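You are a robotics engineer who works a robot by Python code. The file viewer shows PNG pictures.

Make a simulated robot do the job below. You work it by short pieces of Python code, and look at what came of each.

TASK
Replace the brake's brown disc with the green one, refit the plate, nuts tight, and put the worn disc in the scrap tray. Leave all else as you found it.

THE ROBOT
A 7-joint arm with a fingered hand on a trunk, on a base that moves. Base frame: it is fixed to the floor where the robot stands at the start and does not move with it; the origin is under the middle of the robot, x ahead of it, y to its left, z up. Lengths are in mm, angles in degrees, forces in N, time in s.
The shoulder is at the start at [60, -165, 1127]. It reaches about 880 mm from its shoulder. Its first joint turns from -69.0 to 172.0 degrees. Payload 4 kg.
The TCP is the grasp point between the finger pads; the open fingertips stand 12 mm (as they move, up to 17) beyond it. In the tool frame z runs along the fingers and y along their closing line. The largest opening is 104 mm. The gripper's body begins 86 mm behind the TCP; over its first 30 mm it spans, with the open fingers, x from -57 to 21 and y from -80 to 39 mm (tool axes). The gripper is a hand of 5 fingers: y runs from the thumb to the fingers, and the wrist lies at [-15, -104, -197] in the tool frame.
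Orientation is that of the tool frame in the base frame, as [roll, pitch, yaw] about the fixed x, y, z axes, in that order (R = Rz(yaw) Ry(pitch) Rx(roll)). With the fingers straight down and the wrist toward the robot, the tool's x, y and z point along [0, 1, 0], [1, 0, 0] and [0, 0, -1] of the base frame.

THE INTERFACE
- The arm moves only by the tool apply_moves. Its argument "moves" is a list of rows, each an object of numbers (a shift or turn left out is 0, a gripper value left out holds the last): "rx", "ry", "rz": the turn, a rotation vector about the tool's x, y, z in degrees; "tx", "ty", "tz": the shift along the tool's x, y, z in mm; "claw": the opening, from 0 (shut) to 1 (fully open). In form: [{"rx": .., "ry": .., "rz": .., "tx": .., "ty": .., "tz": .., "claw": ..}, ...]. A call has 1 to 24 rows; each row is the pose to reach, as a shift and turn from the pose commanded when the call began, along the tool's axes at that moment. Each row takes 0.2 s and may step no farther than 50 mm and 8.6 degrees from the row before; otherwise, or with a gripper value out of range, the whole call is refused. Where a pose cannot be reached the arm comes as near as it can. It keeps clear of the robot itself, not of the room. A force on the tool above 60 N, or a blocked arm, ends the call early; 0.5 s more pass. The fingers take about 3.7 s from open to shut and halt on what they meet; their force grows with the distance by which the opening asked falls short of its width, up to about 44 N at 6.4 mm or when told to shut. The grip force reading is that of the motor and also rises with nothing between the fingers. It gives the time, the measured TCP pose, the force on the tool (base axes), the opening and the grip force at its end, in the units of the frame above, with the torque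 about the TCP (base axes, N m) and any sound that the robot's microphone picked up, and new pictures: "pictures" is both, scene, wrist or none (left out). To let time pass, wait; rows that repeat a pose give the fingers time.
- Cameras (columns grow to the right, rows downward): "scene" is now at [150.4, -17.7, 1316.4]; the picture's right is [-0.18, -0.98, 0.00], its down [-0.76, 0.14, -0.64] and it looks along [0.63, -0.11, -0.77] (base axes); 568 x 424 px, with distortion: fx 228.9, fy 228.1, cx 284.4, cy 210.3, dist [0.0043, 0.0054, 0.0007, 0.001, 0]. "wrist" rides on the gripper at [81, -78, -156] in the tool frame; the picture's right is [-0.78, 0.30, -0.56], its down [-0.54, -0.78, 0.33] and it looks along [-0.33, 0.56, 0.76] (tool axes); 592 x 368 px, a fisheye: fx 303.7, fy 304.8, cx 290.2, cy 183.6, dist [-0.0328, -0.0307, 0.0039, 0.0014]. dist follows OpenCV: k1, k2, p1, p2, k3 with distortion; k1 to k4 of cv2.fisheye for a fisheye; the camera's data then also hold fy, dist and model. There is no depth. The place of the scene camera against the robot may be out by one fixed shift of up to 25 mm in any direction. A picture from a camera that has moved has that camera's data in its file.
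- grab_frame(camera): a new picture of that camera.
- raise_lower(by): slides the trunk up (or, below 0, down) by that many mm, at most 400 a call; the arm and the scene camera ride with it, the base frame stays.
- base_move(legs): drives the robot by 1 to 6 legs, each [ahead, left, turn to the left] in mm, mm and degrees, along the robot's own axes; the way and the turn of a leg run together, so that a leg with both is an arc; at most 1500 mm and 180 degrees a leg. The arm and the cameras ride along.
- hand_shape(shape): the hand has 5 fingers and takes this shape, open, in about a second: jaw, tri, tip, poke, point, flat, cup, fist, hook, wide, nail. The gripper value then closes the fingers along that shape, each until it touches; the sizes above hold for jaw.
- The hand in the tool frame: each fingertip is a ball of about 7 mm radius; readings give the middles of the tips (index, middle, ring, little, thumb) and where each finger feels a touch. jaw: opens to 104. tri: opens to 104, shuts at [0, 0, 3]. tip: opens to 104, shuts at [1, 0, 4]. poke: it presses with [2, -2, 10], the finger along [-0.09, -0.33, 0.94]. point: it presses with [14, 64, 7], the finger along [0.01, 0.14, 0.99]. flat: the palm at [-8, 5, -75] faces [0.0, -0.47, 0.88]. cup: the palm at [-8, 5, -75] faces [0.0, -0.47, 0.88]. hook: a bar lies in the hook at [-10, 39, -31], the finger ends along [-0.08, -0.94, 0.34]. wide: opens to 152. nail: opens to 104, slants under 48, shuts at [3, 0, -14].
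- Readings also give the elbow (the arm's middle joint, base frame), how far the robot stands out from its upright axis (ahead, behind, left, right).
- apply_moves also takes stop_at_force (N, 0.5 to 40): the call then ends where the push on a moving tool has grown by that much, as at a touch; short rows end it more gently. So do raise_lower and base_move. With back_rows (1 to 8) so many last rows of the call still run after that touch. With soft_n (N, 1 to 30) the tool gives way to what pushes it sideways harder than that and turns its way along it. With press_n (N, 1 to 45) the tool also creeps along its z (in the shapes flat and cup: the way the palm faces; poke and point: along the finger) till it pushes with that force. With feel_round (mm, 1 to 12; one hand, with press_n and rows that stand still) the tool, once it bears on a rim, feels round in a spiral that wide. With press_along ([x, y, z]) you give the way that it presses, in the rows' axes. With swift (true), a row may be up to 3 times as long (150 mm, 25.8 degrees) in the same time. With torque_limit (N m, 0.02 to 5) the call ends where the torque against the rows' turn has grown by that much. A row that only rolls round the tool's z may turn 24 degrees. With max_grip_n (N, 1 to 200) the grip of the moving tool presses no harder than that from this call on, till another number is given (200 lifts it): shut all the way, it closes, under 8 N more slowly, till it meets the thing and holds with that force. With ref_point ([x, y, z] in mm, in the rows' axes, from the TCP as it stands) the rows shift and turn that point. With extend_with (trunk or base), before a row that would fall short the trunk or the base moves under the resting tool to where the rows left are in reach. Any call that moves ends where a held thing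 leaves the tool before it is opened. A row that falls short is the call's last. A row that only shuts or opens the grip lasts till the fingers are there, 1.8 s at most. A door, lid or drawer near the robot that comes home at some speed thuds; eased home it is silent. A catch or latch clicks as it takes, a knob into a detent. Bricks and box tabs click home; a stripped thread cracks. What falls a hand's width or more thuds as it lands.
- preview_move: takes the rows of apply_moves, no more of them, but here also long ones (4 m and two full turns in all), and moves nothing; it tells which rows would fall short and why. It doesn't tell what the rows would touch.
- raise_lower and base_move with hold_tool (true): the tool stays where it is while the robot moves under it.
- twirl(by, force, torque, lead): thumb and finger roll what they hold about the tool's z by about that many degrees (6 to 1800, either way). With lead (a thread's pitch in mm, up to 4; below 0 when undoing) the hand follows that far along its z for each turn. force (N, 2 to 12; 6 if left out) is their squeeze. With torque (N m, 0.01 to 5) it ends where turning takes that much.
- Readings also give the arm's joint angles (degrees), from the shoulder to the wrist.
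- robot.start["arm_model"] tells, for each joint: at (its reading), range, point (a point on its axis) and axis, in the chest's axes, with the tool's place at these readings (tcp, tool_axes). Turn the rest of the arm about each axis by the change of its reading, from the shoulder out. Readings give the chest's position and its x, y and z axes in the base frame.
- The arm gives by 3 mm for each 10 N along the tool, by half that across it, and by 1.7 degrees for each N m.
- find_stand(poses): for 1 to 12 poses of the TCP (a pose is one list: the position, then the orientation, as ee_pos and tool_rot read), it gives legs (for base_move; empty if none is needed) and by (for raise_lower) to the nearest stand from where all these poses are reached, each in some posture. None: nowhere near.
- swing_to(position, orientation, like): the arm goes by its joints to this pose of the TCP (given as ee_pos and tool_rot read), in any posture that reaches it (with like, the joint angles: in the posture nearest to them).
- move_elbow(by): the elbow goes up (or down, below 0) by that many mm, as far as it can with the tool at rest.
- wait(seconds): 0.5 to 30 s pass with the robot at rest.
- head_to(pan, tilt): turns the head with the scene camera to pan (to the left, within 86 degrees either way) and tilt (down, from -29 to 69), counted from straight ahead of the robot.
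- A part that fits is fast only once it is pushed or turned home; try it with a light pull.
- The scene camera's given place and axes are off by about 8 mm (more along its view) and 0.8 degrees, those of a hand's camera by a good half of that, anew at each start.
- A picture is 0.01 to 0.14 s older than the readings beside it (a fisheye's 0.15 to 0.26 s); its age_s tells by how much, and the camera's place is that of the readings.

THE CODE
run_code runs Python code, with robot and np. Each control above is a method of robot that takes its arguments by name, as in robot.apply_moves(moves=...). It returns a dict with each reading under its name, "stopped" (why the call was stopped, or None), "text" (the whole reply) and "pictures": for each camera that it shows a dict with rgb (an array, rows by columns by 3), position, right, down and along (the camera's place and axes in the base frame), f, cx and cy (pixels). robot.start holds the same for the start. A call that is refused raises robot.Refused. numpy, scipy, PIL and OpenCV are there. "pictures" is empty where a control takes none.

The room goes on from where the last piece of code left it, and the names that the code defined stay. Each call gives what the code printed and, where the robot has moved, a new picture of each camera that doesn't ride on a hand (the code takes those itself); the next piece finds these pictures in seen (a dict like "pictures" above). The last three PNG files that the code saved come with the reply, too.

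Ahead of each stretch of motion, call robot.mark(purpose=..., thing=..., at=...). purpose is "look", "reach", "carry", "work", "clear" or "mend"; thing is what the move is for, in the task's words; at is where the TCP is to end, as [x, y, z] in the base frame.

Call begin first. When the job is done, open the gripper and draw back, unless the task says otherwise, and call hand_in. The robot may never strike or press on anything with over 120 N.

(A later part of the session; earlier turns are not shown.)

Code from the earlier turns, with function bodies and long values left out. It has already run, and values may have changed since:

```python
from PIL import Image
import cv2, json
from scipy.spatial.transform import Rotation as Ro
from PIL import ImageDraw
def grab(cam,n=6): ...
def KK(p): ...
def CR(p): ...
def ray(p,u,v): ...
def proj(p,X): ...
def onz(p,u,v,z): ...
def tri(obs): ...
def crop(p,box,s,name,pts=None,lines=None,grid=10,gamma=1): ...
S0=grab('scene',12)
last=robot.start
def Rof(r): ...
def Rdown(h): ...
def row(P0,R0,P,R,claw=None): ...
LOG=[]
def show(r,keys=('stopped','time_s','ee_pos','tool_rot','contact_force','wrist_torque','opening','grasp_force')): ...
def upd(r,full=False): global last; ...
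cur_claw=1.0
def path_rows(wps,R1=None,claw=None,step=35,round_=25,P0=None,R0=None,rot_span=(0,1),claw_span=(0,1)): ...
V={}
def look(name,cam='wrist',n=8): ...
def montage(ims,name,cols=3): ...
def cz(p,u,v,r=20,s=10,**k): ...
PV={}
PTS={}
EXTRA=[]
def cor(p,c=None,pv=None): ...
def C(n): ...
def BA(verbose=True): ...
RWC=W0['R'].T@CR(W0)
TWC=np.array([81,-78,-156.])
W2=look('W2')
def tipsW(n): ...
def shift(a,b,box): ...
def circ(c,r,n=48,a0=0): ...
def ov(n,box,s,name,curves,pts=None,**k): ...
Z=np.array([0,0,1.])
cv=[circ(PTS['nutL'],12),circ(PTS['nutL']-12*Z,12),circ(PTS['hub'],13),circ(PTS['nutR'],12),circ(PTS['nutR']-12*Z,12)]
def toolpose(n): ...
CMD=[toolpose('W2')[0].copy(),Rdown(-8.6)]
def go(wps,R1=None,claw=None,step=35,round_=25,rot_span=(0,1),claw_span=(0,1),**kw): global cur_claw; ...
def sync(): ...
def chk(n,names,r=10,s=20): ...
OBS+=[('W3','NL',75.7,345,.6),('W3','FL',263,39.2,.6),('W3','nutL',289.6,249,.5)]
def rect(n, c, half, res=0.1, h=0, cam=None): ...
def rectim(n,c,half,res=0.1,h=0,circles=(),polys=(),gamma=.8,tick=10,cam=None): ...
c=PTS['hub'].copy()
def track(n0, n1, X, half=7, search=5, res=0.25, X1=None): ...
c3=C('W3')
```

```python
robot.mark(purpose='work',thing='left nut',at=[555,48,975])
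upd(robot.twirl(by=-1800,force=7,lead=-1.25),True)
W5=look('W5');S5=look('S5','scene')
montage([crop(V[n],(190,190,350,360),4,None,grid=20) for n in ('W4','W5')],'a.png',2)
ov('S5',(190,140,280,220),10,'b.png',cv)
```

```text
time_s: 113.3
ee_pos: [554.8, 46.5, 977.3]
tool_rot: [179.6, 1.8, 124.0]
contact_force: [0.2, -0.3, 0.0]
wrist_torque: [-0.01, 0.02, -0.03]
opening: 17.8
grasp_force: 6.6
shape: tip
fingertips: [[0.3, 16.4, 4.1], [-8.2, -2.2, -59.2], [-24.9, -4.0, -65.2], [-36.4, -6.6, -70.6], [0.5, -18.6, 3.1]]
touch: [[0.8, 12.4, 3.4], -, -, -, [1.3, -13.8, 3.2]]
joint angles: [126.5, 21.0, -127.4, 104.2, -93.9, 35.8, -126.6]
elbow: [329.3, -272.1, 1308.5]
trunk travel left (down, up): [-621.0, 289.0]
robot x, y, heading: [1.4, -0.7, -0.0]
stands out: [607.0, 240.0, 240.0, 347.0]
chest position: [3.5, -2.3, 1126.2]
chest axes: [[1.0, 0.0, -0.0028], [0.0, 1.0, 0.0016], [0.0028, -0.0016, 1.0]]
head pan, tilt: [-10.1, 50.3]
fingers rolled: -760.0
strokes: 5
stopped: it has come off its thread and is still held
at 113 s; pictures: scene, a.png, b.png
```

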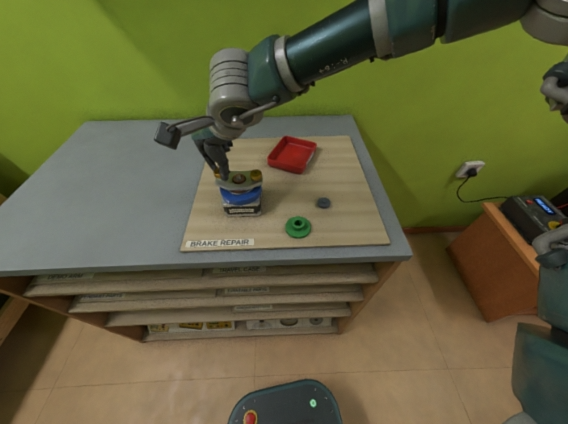

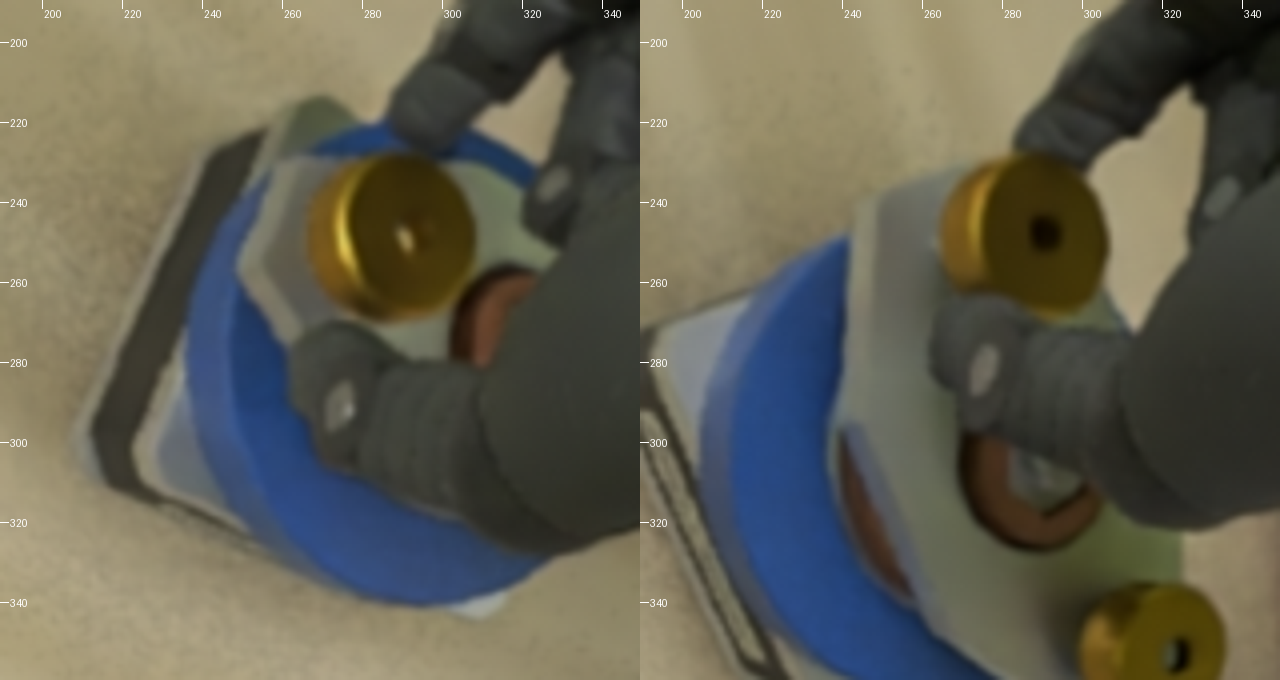

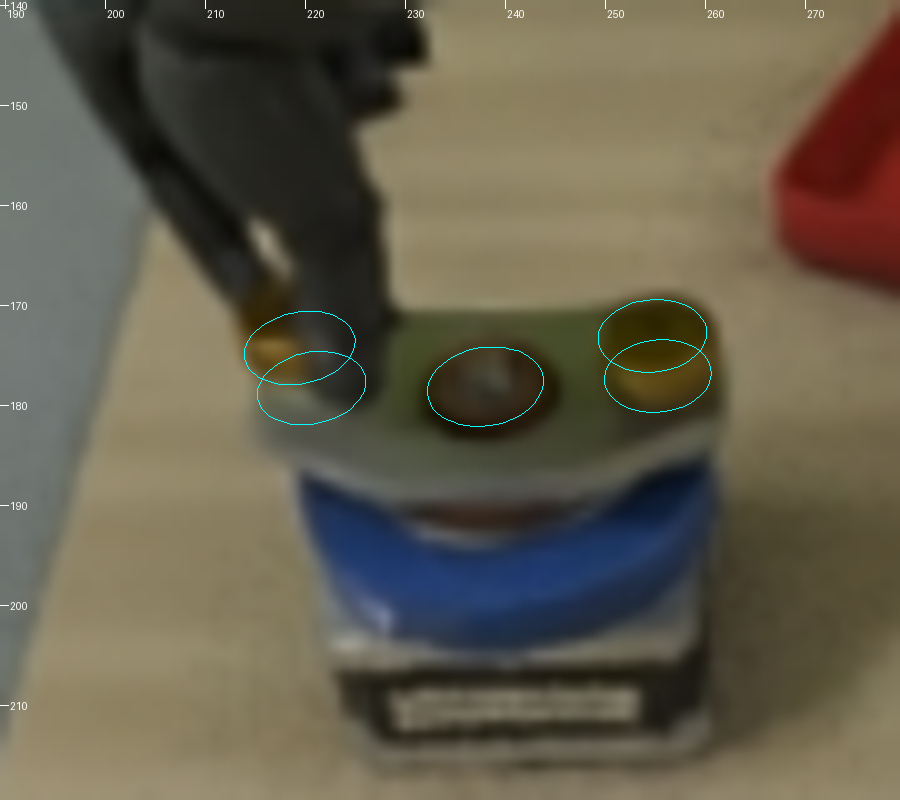

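```python
rectim('S0',[600,-70,865],300,.6,0,tick=50).save('a.png')
crop(W5,(0,0,592,368),2.2,'b.png',grid=50,pts=proj(C('W5'),list(PTS.values())))
montage(chk('W5',['FL'])+chk('W5',['nutR','hub'],25,8)+[cz(W5,288,248,25,8)],'c.png',2)
```

```text
at 113 s; pictures: a.png, b.png, c.png
```

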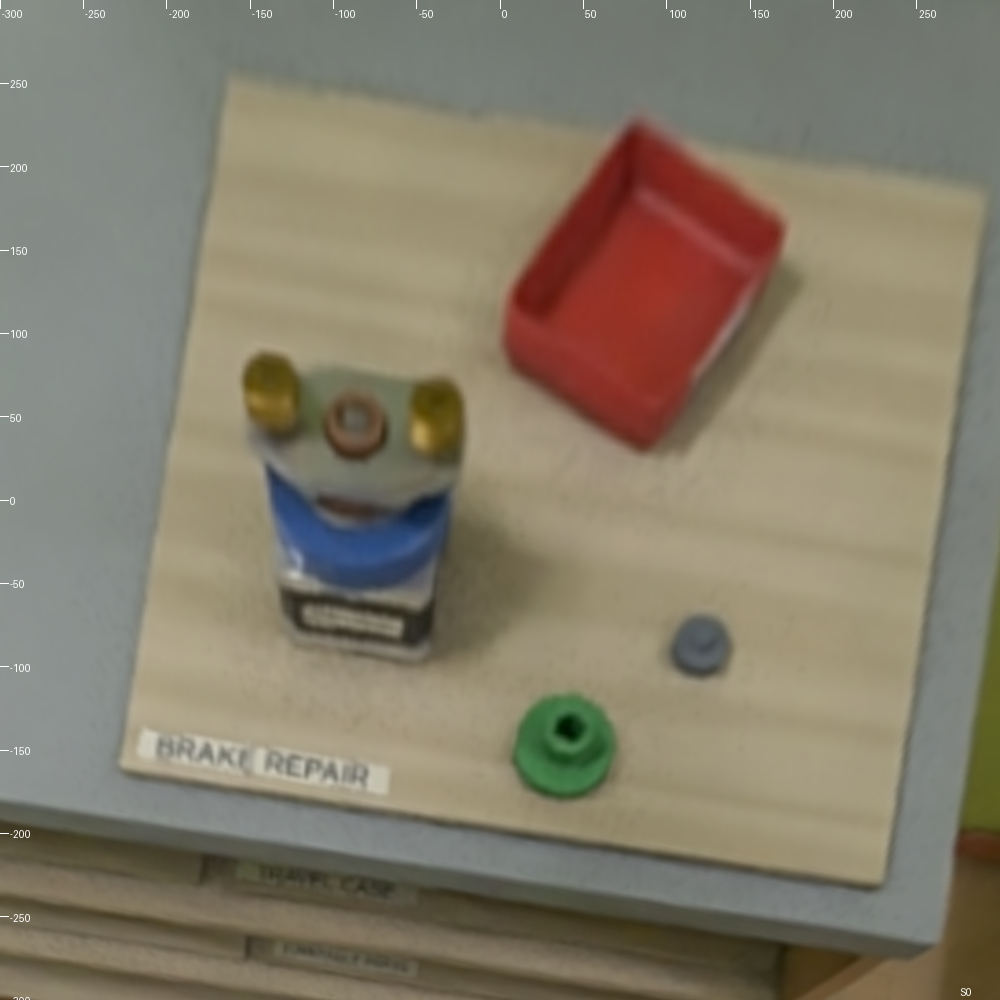

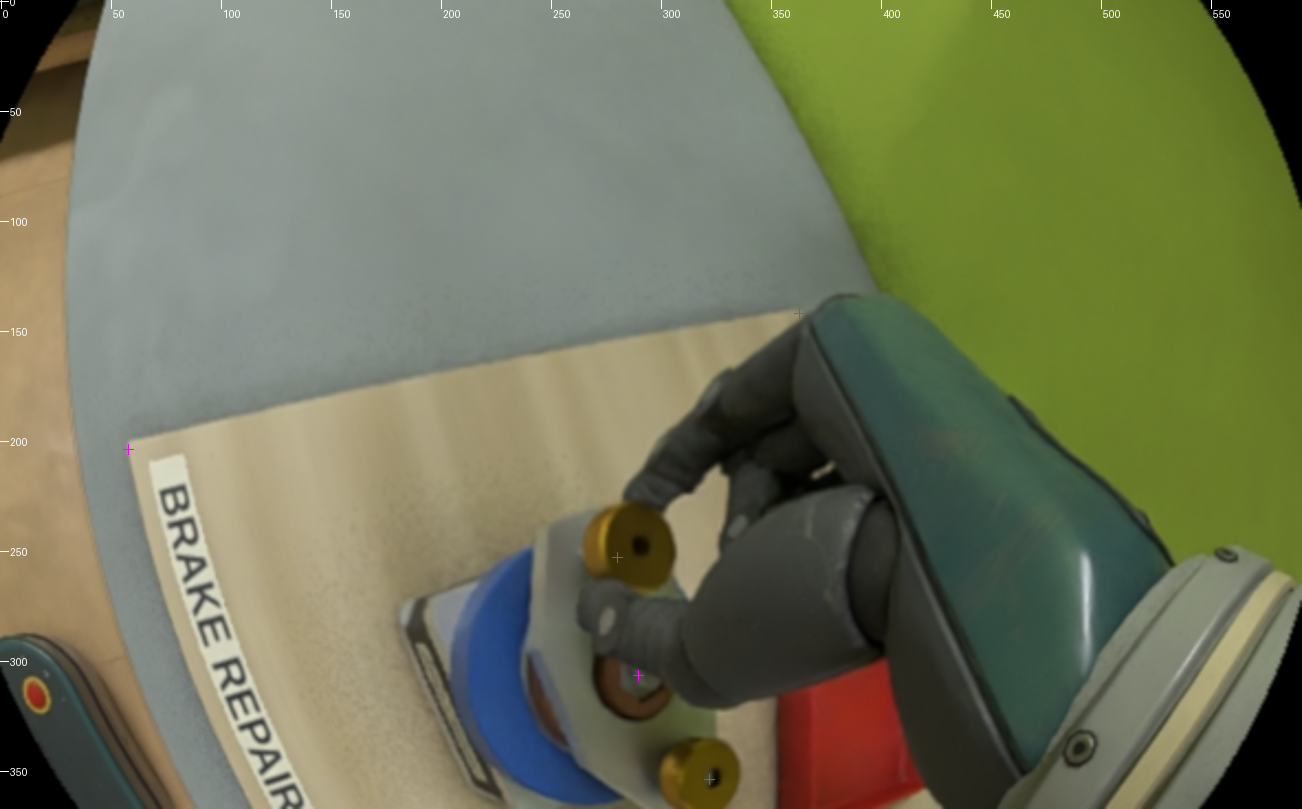

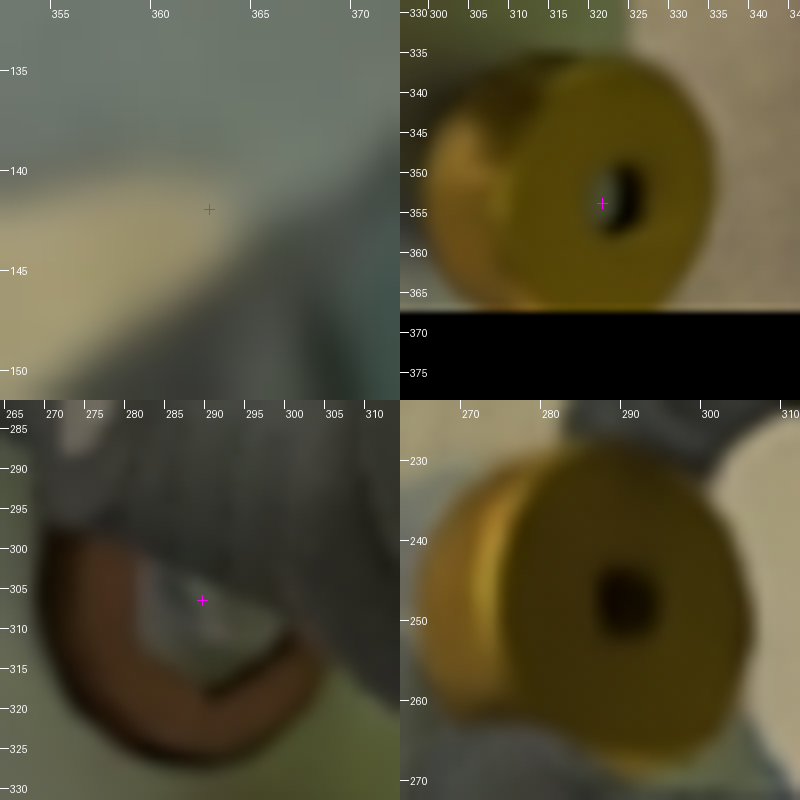

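```python
OBS+=[('W5','nutR',323,353,.6),('W5','NL',58,200,.9)]
sync()
robot.mark(purpose='carry',thing='left nut',at=[568,-152,879])
p=CMD[0].copy()
go([[p[0],p[1],1012],[566,-130,1005],[568,-152,893]],Rdown(-8.5),step=30,round_=22,rot_span=(.08,.8))
W6=look('W6')
go([568,-152,873],step=4,stop_at_force=2)
W7=look('W7');S7=look('S7','scene')
crop(W7,(0,0,592,368),2.2,'b.png',grid=50,pts=proj(C('W7'),list(PTS.values())))
montage([crop(V[n],(240,200,340,300),6,None,grid=20) for n in ('W6','W7')],'a.png',2)
crop(S7,(205,150,335,245),9,'c.png')
```

```text
time_s: 116.5 | ee_pos: [570.2, -152.0, 892.0] | tool_rot: [179.7, 0.1, 81.9] | contact_force: [0.3, -0.7, -1.0] | wrist_torque: [0.02, 0.02, 0.0] | opening: 29.8 | grasp_force: 44.7 | fingertips: [[0.4, 29.5, 3.0], [-8.2, -2.2, -59.2], [-24.8, -4.1, -65.1], [-37.9, -4.9, -70.2], [-3.0, -2.5, -1.7]] | touch: [[-1.2, 26.1, 2.2], -, -, -, [-1.8, 1.2, -1.3]] | joint angles: [112.4, 45.3, -124.8, 112.1, -122.8, 59.6, -92.5] | joints allow a turn about the tool's z of: [300.0, -40.0]
   reading - aim [ 2.2  0.  -1. ]
time_s: 118.2 | ee_pos: [568.9, -150.8, 881.3] | tool_rot: [179.6, 0.1, 81.9] | contact_force: [0.2, -0.8, -1.3] | wrist_torque: [-0.03, -0.04, -0.02] | opening: 28.9 | grasp_force: 44.0 | fingertips: [[-1.1, 27.6, 3.9], [-8.2, -2.2, -59.2], [-24.8, -4.1, -65.1], [-37.9, -4.9, -70.2], [-0.2, -4.9, -1.4]] | touch: [[-1.2, 25.1, 1.3], -, -, -, [-0.4, 0.1, 0.5]] | joint angles: [110.8, 45.1, -125.0, 111.8, -124.7, 59.1, -91.3] | joints allow a turn about the tool's z of: [300.0, -40.0] | stopped in row 6: the force on the tool changed by as much as was asked; the commanded pose now lies on the row's line, as far along as the tool got
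at 118 s; pictures: scene, b.png, a.png, c.png
```

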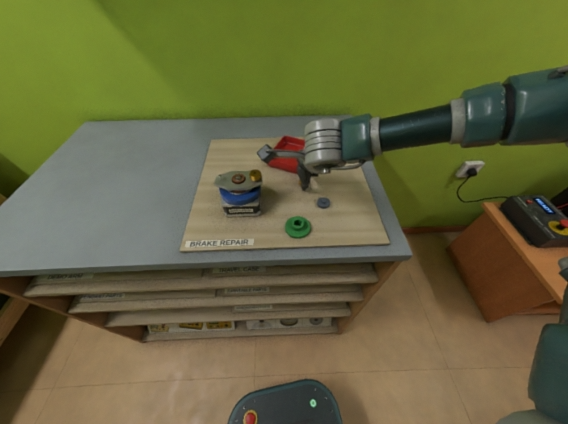

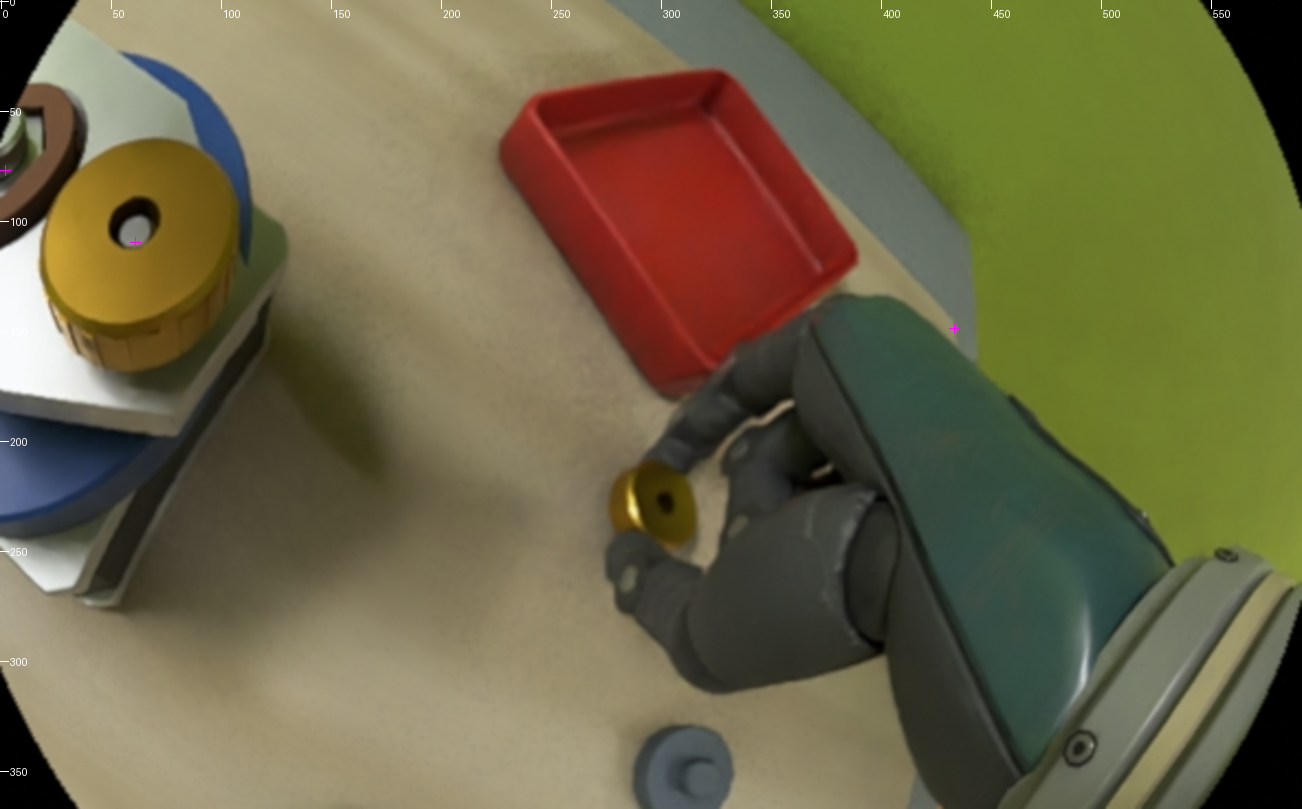

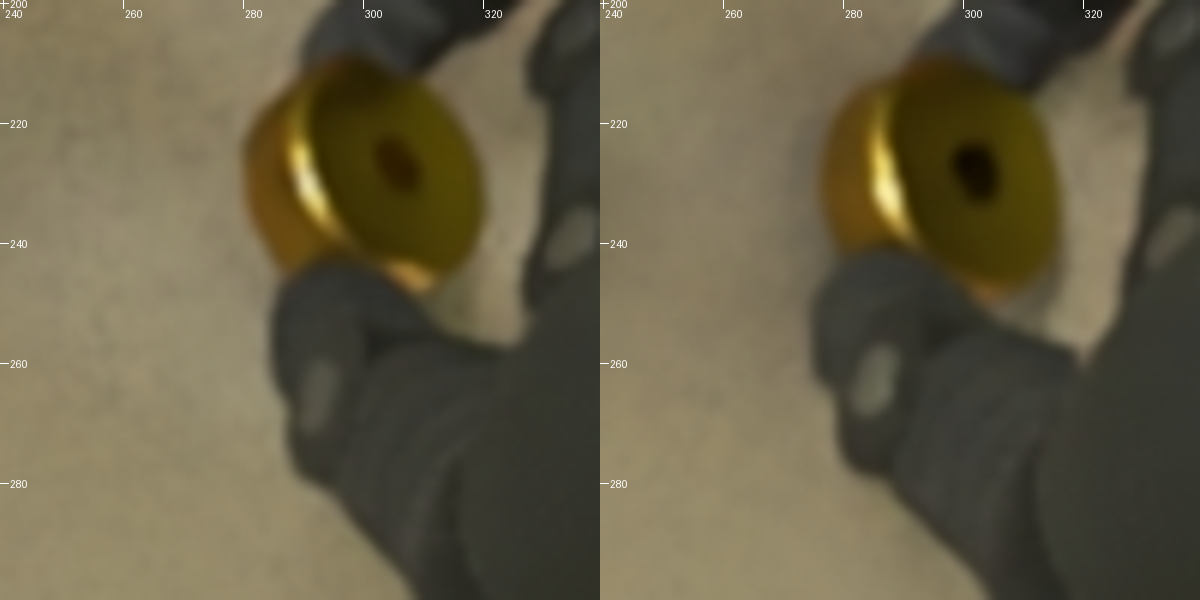

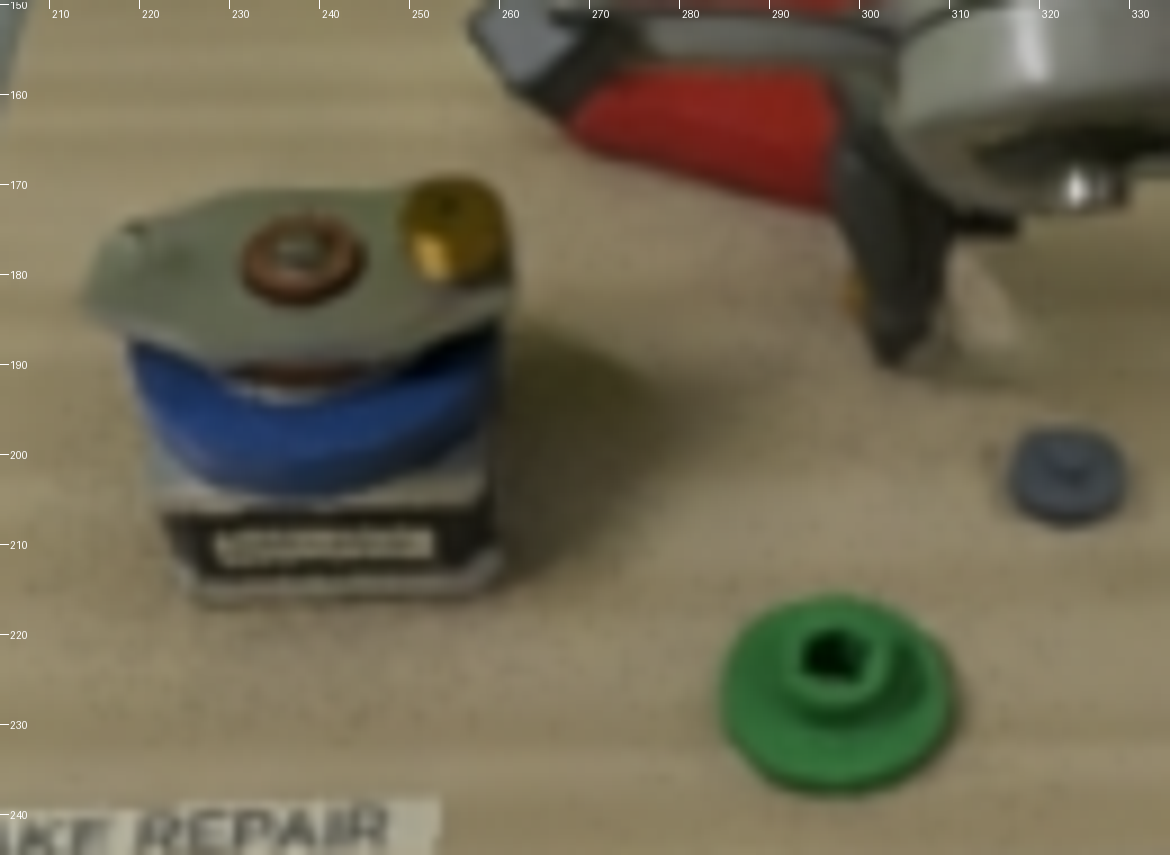

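```python
montage([crop(V[n],(0,20,140,220),4.5,None,grid=10) for n in ('W6','W7')],'a.png',2)
montage(chk('W6',['FR'])+chk('W7',['FR'])+chk('W5',['NL'])+[cz(W6,310,345,25,8),cz(W7,310,345,25,8),cz(W2,370,341,14,14,grid=5),cz(S0,324,202,10,20,grid=5)],'b.png',3)
crop(W6,(0,0,592,368),2.2,'c.png',grid=50,pts=proj(C('W6'),list(PTS.values())))
for n in ('W5','W6','W7'): print(toolpose(n)[0],V[n]['ee'])
```

```text
[555.44  49.92 976.37] [554.8  46.5 977.3]
[ 570.01 -148.73  892.77] [ 570.2 -152.   892. ]
[ 569.66 -150.32  880.8 ] [ 568.9 -150.8  881.3]
at 118 s; pictures: a.png, b.png, c.png
```

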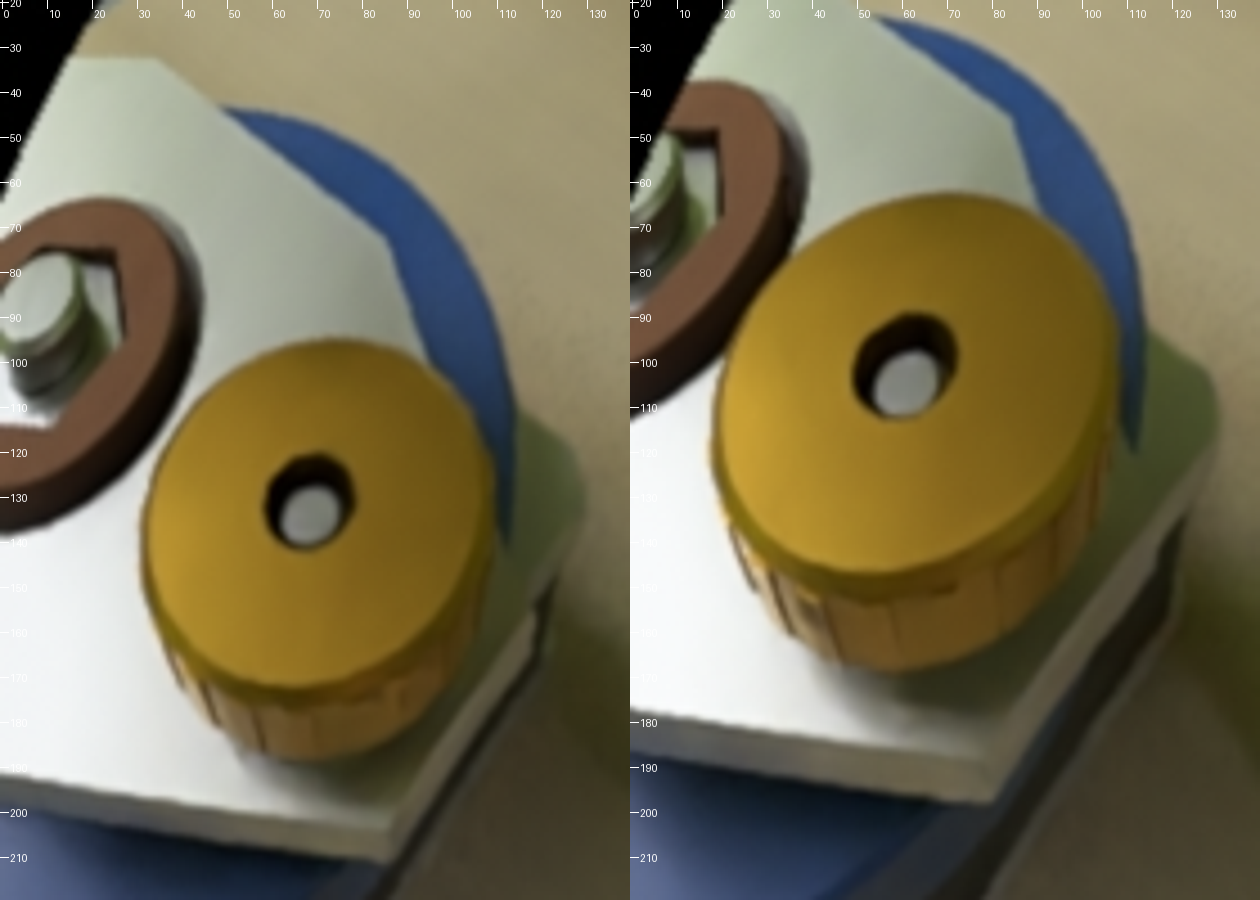

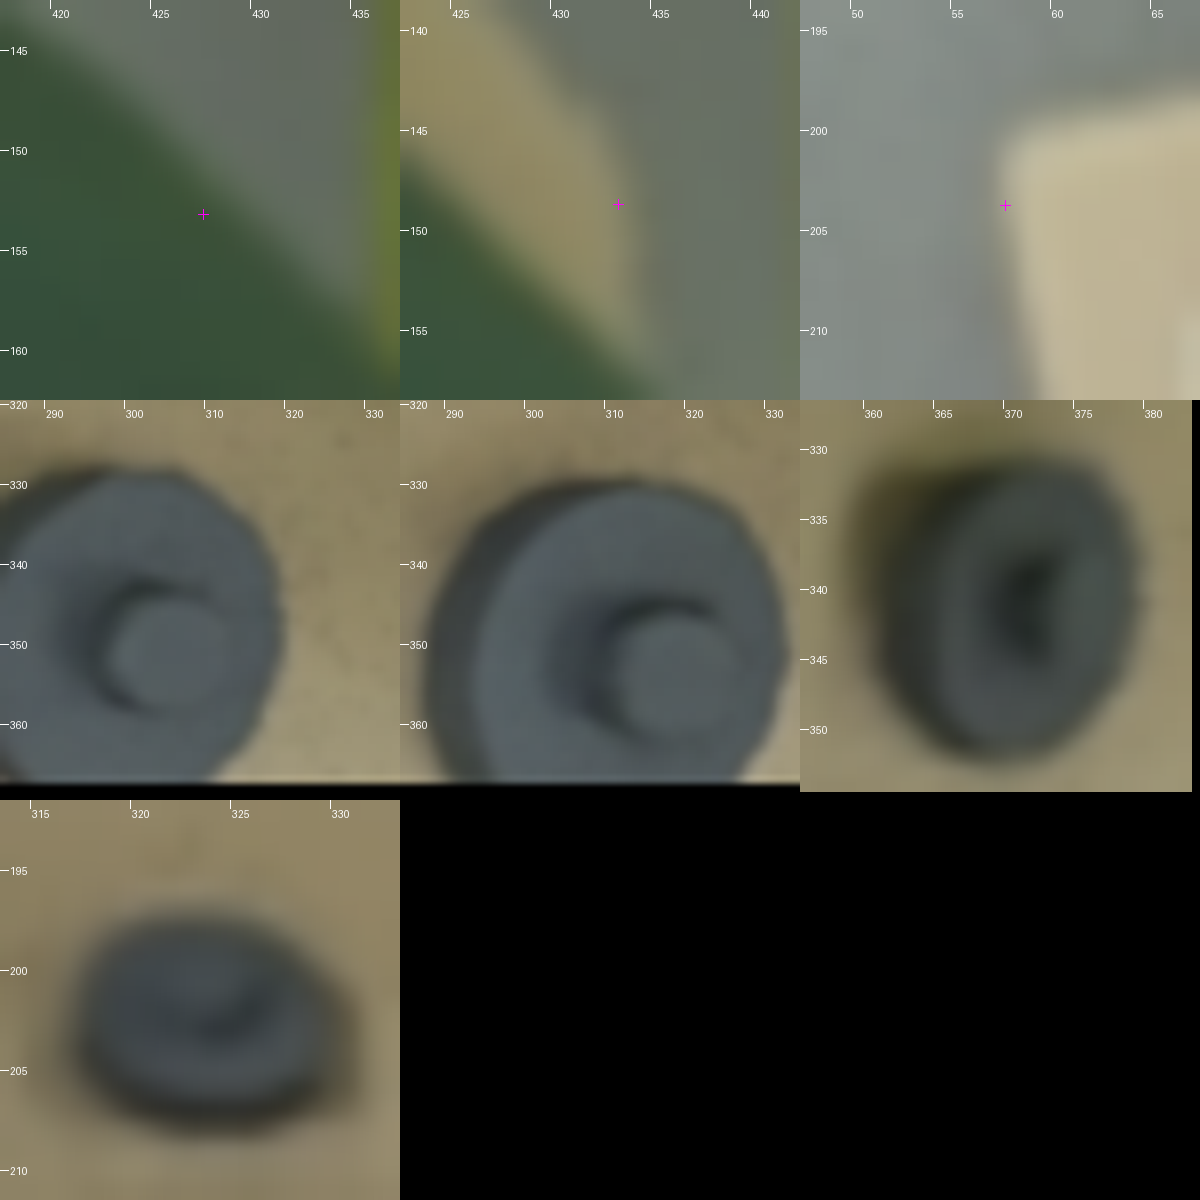

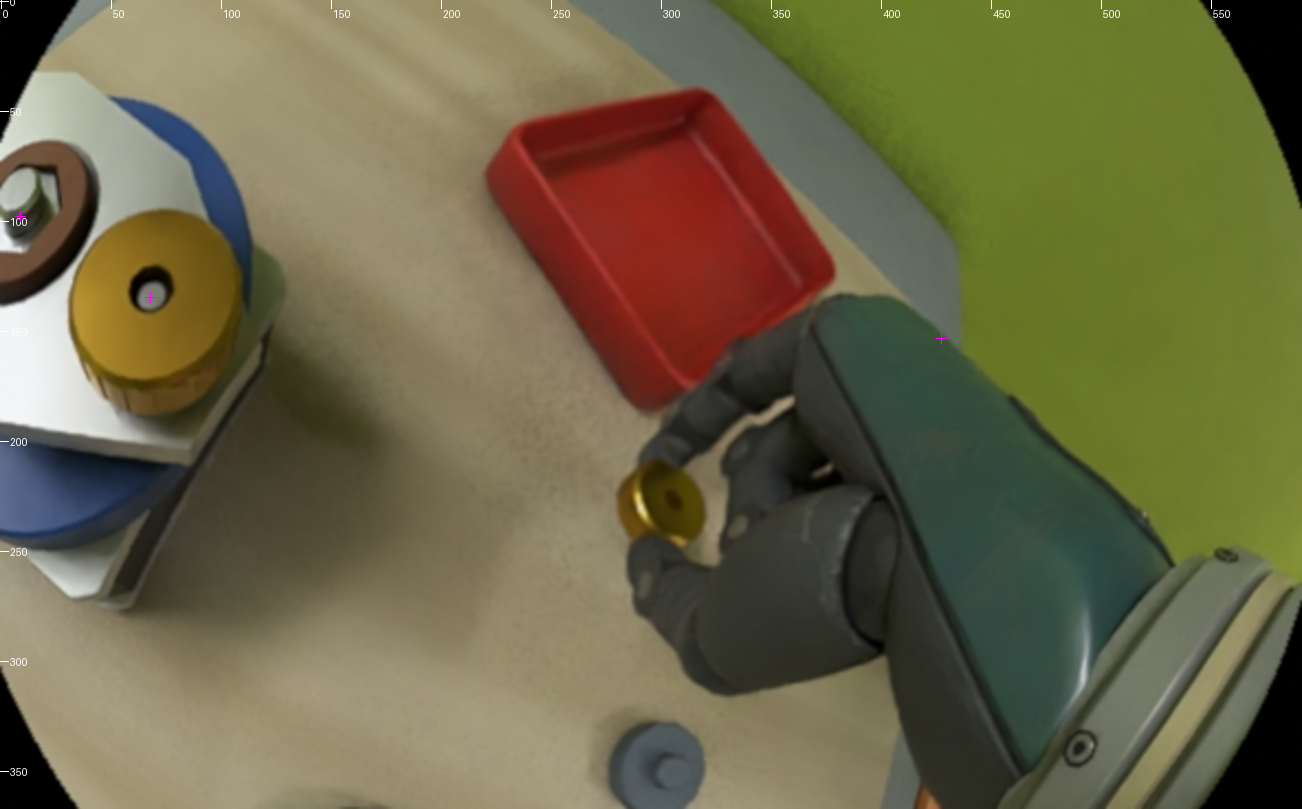

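```python
for n in ('W0','W1','W2','W3','W4','W5','W6','W7'):
    p=V[n];print(n,p['R'].T@(p['position']-p['ee'])-TWC,Ro.from_matrix(CR(p)@RWC.T@p['R'].T).as_rotvec(degrees=True))
am=robot.start['arm_model']
def fk(l):
    q=np.array(l['joint angles'])-np.array(am['at']);R=np.eye(3);t=np.zeros(3)
    for a,pt,ax in zip(q,am['point'],am['axis']):
        ax=np.array(ax)/np.linalg.norm(ax);Rj=Ro.from_rotvec(ax*a,degrees=True).as_matrix();t=t+R@(np.array(pt)-Rj@np.array(pt));R=R@Rj
    A=np.array(l['chest axes']).T
    return np.array(l['chest position'])+A@(t+R@np.array(am['tcp'])),A@R@np.array(am['tool_axes']).T
for l in LOG:
    P,R=fk(l);print(P,np.array(l['ee_pos'])-P,Ro.from_matrix(Rof(l)@R.T).as_rotvec(degrees=True))
```

```text
W0 [-0.63  0.53  1.08] [ 0. -0.  0.]
W1 [ 0.28 -1.74  1.28] [0.05 0.06 0.  ]
W2 [0.27 1.5  0.47] [ 0.02  0.14 -0.09]
W3 [ 0.28 -0.42  1.18] [-0.01  0.14  0.05]
W4 [0.58 0.49 0.23] [-0.06  0.21 -0.04]
W5 [2.84 2.2  1.16] [-0.04 -0.14 -0.01]
W6 [ 3.55 -0.12 -0.86] [-0.05  0.14 -0.11]
W7 [0.94 1.63 0.22] [ 0.04  0.2  -0.27]
[ 315.19  211.93 1186.62] [ 4.01  0.97 -1.42] [-0.02  0.12  0.02]
[ 481.72   99.56 1076.37] [3.18 0.14 0.03] [ 0.05  0.13 -0.03]
[ 547.74   49.2  1003.8 ] [ 1.66  0.1  -0.8 ] [0.03 0.07 0.03]
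[553.98  46.82 966.21] [ 2.42  0.78 -0.11] [0.04 0.15 0.06]
[553.32  47.4  968.99] [ 1.98  1.4  -0.89] [ 0.03 -0.04  0.1 ]
[553.97  47.05 978.3 ] [ 0.83 -0.55 -1.  ] [-0.03  0.29  0.14]
[ 567.63 -151.91  893.81] [ 2.57 -0.09 -1.81] [0.08 0.03 0.12]
[ 567.8  -151.94  882.01] [ 1.1   1.14 -0.71] [0.04 0.02 0.16]
at 118 s; pictures: none, as the robot has not moved
```

```python
FKO=np.array([2.1,0.6,-0.9]);FKR=Ro.from_rotvec([.02,.14,.06],degrees=True).as_matrix()
def fused(l,p=None):
    P,R=fk(l);P=P+FKO;R=FKR@R
    Ps=[P,np.array(l['ee_pos'])];w=[.55,.3];Rs=[R,Rof(l)]
    if p is not None:
        Rc=p['M_raw']@RWC.T;Ps.append(p['pos_raw']-Rc@TWC);w.append(.15);Rs.append(Rc)
    return np.average(Ps,0,w),Ro.from_matrix(Rs).mean().as_matrix()
def fuse(p,l):
    p['l']=l
    if p['model']=='fisheye':
        if 'pos_raw' not in p: p['pos_raw']=p['position'].copy();p['M_raw']=CR(p)
        P,R=fused(l,p);p['position']=P+R@TWC;p['right'],p['down'],p['along']=(R@RWC).T
    else: P,R=fused(l)
    p['ee'],p['R']=P,R
for n in V: fuse(V[n],LOG[int(n[1:])])
def look(name,cam='wrist',n=8):
    p=grab(cam,n);p['tips']=np.array(last['fingertips']);fuse(p,LOG[-1]);V[name]=p;return p
OBS=[o for o in OBS if o[:2]!=('W5','NL')]
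OBS+=[('W5','NL',57.3,199.8,.6),('W6','nutR',68.3,130.7,.6),('W7','nutR',60.8,100.7,.6),('W7','FR',433.5,146,.9),
('W6','grey',305.6,351,.6),('W7','grey',319.2,354,.6),('W2','grey',376.2,341.5,.8),('S0','grey',323.8,200.3,.6),
('W6','pRn',85.5,203.5,.7),('W7','pRn',79.5,188.5,.7),('W6','pRf',85.5,72,.7),('W7','pRf',84.7,45.3,.7),('W6','pLf',34,32,.7),('W2','pLf',285,233.7,1.2),('W3','pLf',308.5,229.5,1.2),
('W4','NL',71.2,341.7,.6),('W4','FL',264.3,40.8,.6)]
PV.clear();BA()
print({k:v for k,v in PV.items()})
print(np.linalg.norm(PTS['NL']-PTS['NR']),np.linalg.norm(PTS['NL']-PTS['FL']),np.linalg.norm(PTS['nutL']-PTS['nutR']))
```

```text
cost 30.201113207530327 W [-0.83 -4.14  6.19 -0.12 -0.04 -0.31] S [ 1.25  2.79  9.4  -0.4   0.39  0.67]
FL [857.47  93.82 866.76] +- [2.18 1.19 1.34]
FR [ 787.39 -362.35  866.8 ] +- [2.03 2.11 1.34]
NL [439.81 158.19 866.77] +- [0.84 0.69 1.29]
NR [ 369.61 -298.07  866.83] +- [1.13 1.93 1.34]
grey [ 507.9  -186.14  881.99] +- [0.71 1.68 2.11]
hub [548.78   9.79 953.84] +- [0.69 0.61 1.15]
nutL [554.05  48.78 968.08] +- [0.71 0.7  1.16]
nutR [542.85 -29.96 968.09] +- [0.72 0.57 1.15]
pLf [579.92  25.6  950.9 ] +- [0.79 0.76 1.15]
pRf [570.5  -17.3  956.22] +- [2.78 1.96 3.75]
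pRn [532.21 -41.57 947.42] +- [1.81 1.47 6.92]
res ('S1', 4, array([-0.28, -0.92]))
res ('W0', 'nutR', array([ 1.04, -0.01]))
res ('W0', 0, array([0.2 , 1.63]))
res ('W0', 4, array([1.86, 0.45]))
res ('W1', 4, array([ 2.01, -0.68]))
res ('W2', 0, array([-1.08,  0.26]))
res ('W2', 4, array([ 0.27, -1.52]))
{'S0': array([-0.05,  0.06, -0.11,  0.01,  0.01,  0.01]), 'S1': array([ 0.1 ,  0.03,  0.13,  0.01, -0.03, -0.  ]), 'S2': array([-0.07,  0.01, -0.05,  0.  ,  0.02,  0.  ]), 'S3': array([ 0.03, -0.1 ,  0.01, -0.02, -0.01, -0.02]), 'W0': array([-0.01, -0.03, -0.07,  0.02,  0.01, -0.  ]), 'W1': array([ 0.03, -0.44,  0.13, -0.07, -0.02, -0.03]), 'W2': array([ 0.13,  0.24,  0.41,  0.  , -0.01,  0.03]), 'W3': array([-0.01,  0.17,  0.41,  0.02, -0.03,  0.01]), 'W4': array([ 0.23, -0.06, -0.22, -0.  , -0.  , -0.01]), 'W5': array([-0.27, -0.19, -0.37, -0.03,  0.04,  0.01]), 'W6': array([-0.25,  0.82,  1.  , -0.02,  0.02,  0.01]), 'W7': array([ 0.22, -0.65, -1.22,  0.04,  0.  , -0.03])}
461.62654104161976 422.5944912516037 79.53043611557742
at 118 s; pictures: none, as the robot has not moved
```

```python
def sync(): CMD[0],CMD[1]=fused(LOG[-1])
def grip(claw,n=1,**kw):
    global cur_claw
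    cur_claw=claw;return upd(robot.apply_moves(moves=[dict(claw=claw)]*n,**kw))
robot.mark(purpose='carry',thing='left nut',at=[569,-151,881])
grip(0,2,max_grip_n=6)
W8=look('W8')
montage([crop(V[n],(240,200,340,300),6,None,grid=20) for n in ('W7','W8')],'a.png',2)
```

```text
time_s: 119.1 | ee_pos: [569.0, -148.8, 882.9] | tool_rot: [179.7, 0.1, 81.3] | contact_force: [-0.4, 0.2, 2.1] | mean force: [0.42, -0.45, 1.0] | wrist_torque: [0.02, 0.08, 0.01] | opening: 17.6 | grasp_force: 8.8 | fingertips: [[1.3, 11.1, 2.8], [-7.8, -0.9, -60.8], [-25.1, -2.7, -66.5], [-37.0, -4.4, -72.4], [-5.6, -23.1, 2.8]] | touch: [[0.5, 6.1, 3.1], -, -, -, [-4.0, -18.8, 3.0]] | joint angles: [111.0, 45.1, -124.9, 111.9, -124.5, 59.4, -91.1] | joints allow a turn about the tool's z of: [300.0, -40.0]
at 119 s; pictures: scene, a.png
```

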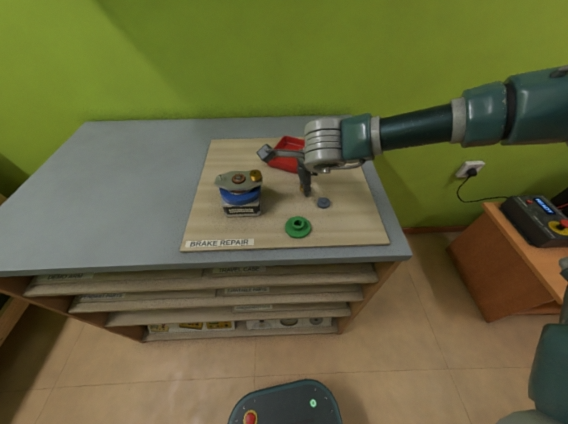

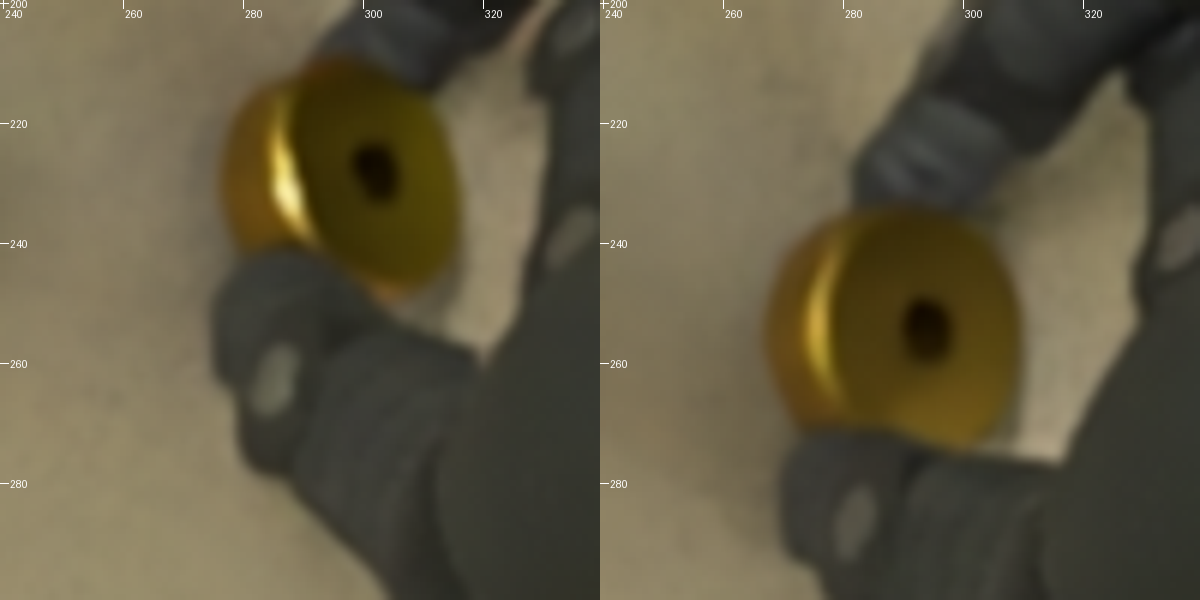

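```python
robot.mark(purpose='clear',thing='left nut',at=[569,-151,882])
grip(0.42,1)
W9=look('W9')
montage([crop(V[n],(240,200,340,300),6,None,grid=20) for n in ('W8','W9')],'a.png',2)
crop(W9,(0,20,140,220),5,'b.png')
```

```text
time_s: 120.7 | ee_pos: [569.2, -149.8, 882.0] | tool_rot: [179.5, 0.0, 81.5] | contact_force: [-1.3, 0.4, 2.4] | mean force: [0.01, -0.05, 2.63] | wrist_torque: [0.01, -0.07, -0.01] | opening: 44.6 | grasp_force: 0.1 | fingertips: [[0.0, 28.6, 3.9], [-9.1, -3.3, -47.8], [-25.2, -6.8, -56.2], [-36.4, -7.7, -62.5], [0.3, -30.7, 3.6]] | touch: [[3.0, 31.2, 12.4], -, -, -, -] | joint angles: [110.8, 45.1, -124.9, 112.0, -124.7, 59.4, -90.8] | joints allow a turn about the tool's z of: [300.0, -40.0]
at 121 s; pictures: scene, a.png, b.png
```

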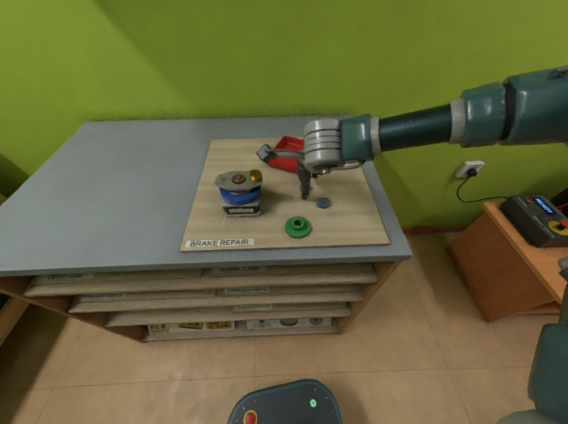

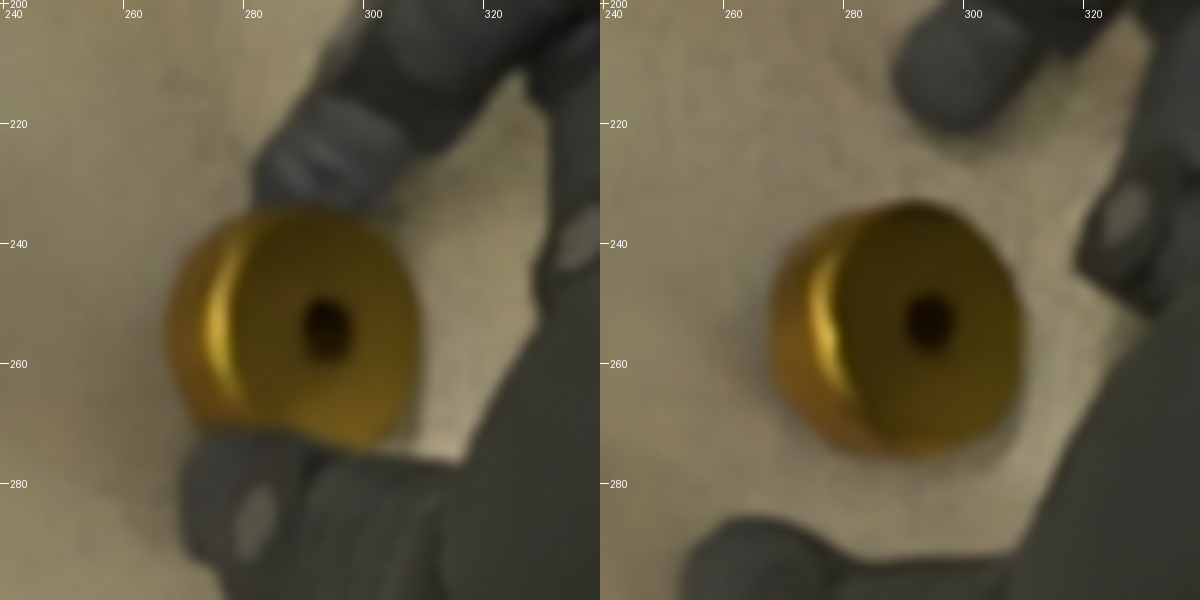

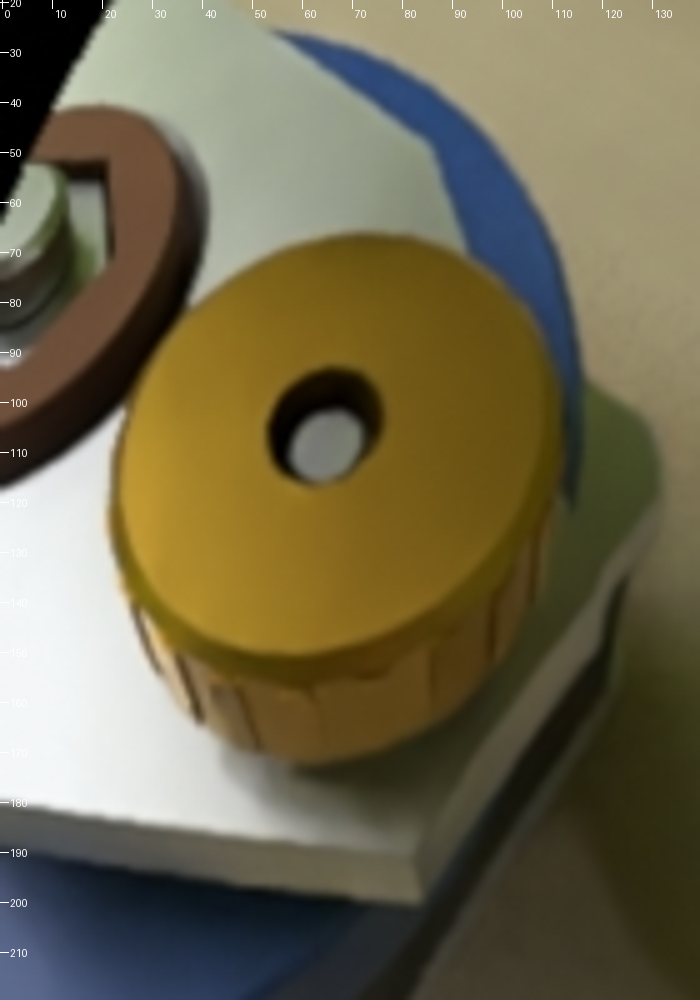

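```python
sync();print(CMD[0]);zb=(CMD[0]+CMD[1]@np.array([3,31.2,12.4]))[2];print(zb)
EXTRA[:]=[lambda P:(P['NL'][2]-zb)/.6,lambda P:[(P['pRn'][2]-P['pLf'][2])/.2,(P['pRf'][2]-P['pLf'][2])/.2]]
OBS+=[('W9','nutR',64.5,104.8,.6),('W9','pRn',82.3,191.5,.7),('W9','pRf',85.7,48,.7)]
BA()
robot.mark(purpose='reach',thing='right nut',at=[543,-30,967])
t=PTS['nutR']+[.7,-.5,0]
go([[569,-149,975],[t[0],t[1]-30,1020],[t[0],t[1],997]],Rdown(-8.5),step=35,round_=40)
W10=look('W10');S10=look('S10','scene')
cv=[circ(PTS['nutL'],3),circ(PTS['hub'],14),circ(PTS['nutR'],12),circ(PTS['nutR']-12*Z,13)]
ov('W10',(170,150,340,320),6,'a.png',cv)
crop(W10,(0,0,592,368),2.2,'c.png',grid=50,pts=proj(C('W10'),list(PTS.values())))
montage(chk('W10',['NL','FL']),'b.png',2)
print(fused(last)[0])
```

```text
[ 569.31 -149.69  881.95]
869.7621986686045
cost 37.75893475810686 W [-0.79 -4.2   5.4  -0.1  -0.01 -0.34] S [ 1.14  2.42 10.48 -0.37  0.32  0.67]
FL [855.06  94.2  869.21] +- [1.83 1.17 0.68]
FR [ 785.36 -359.57  869.24] +- [1.69 1.74 0.68]
NL [439.67 158.1  869.24] +- [0.83 0.68 0.54]
NR [ 369.86 -295.77  869.27] +- [1.1  1.62 0.68]
grey [ 507.69 -184.8   883.88] +- [0.66 1.58 1.91]
hub [548.32  10.23 955.22] +- [0.65 0.59 0.99]
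nutL [553.56  49.12 969.3 ] +- [0.67 0.68 1.02]
nutR [542.42 -29.41 969.31] +- [0.67 0.53 1.01]
pLf [579.3   25.99 952.38] +- [0.75 0.75 1.02]
pRf [573.85 -14.   952.4 ] +- [0.78 0.66 1.04]
pRn [530.84 -41.69 952.37] +- [0.6  0.56 1.04]
res ('S3', 4, array([ 1.  , -0.15]))
res ('W0', 0, array([-0.1 ,  1.86]))
res ('W0', 4, array([ 1.69, -0.04]))
res ('W1', 4, array([ 1.81, -1.07]))
res ('W2', 0, array([-1.39,  0.35]))
res ('W2', 4, array([ 0.04, -1.8 ]))
res ('W6', 'pRf', array([-0.27, -0.96]))
time_s: 122.8 | ee_pos: [542.1, -30.8, 995.6] | tool_rot: [-179.8, 0.0, 81.3] | contact_force: [-0.5, -0.3, 1.5] | wrist_torque: [-0.04, 0.01, -0.01] | opening: 43.6 | grasp_force: 0.0 | fingertips: [[-0.4, 29.2, 4.6], [-9.5, -4.4, -47.3], [-25.2, -6.8, -56.2], [-36.5, -8.6, -62.7], [-0.9, -30.3, 2.9]] | joint angles: [121.5, 29.7, -115.2, 111.9, -105.9, 71.7, -86.5] | joints allow a turn about the tool's z of: [290.0, -60.0]
   reading - aim [-1.02 -0.89 -1.4 ]
[541.38 -31.   995.57]
at 123 s; pictures: scene, a.png, c.png, b.png
```

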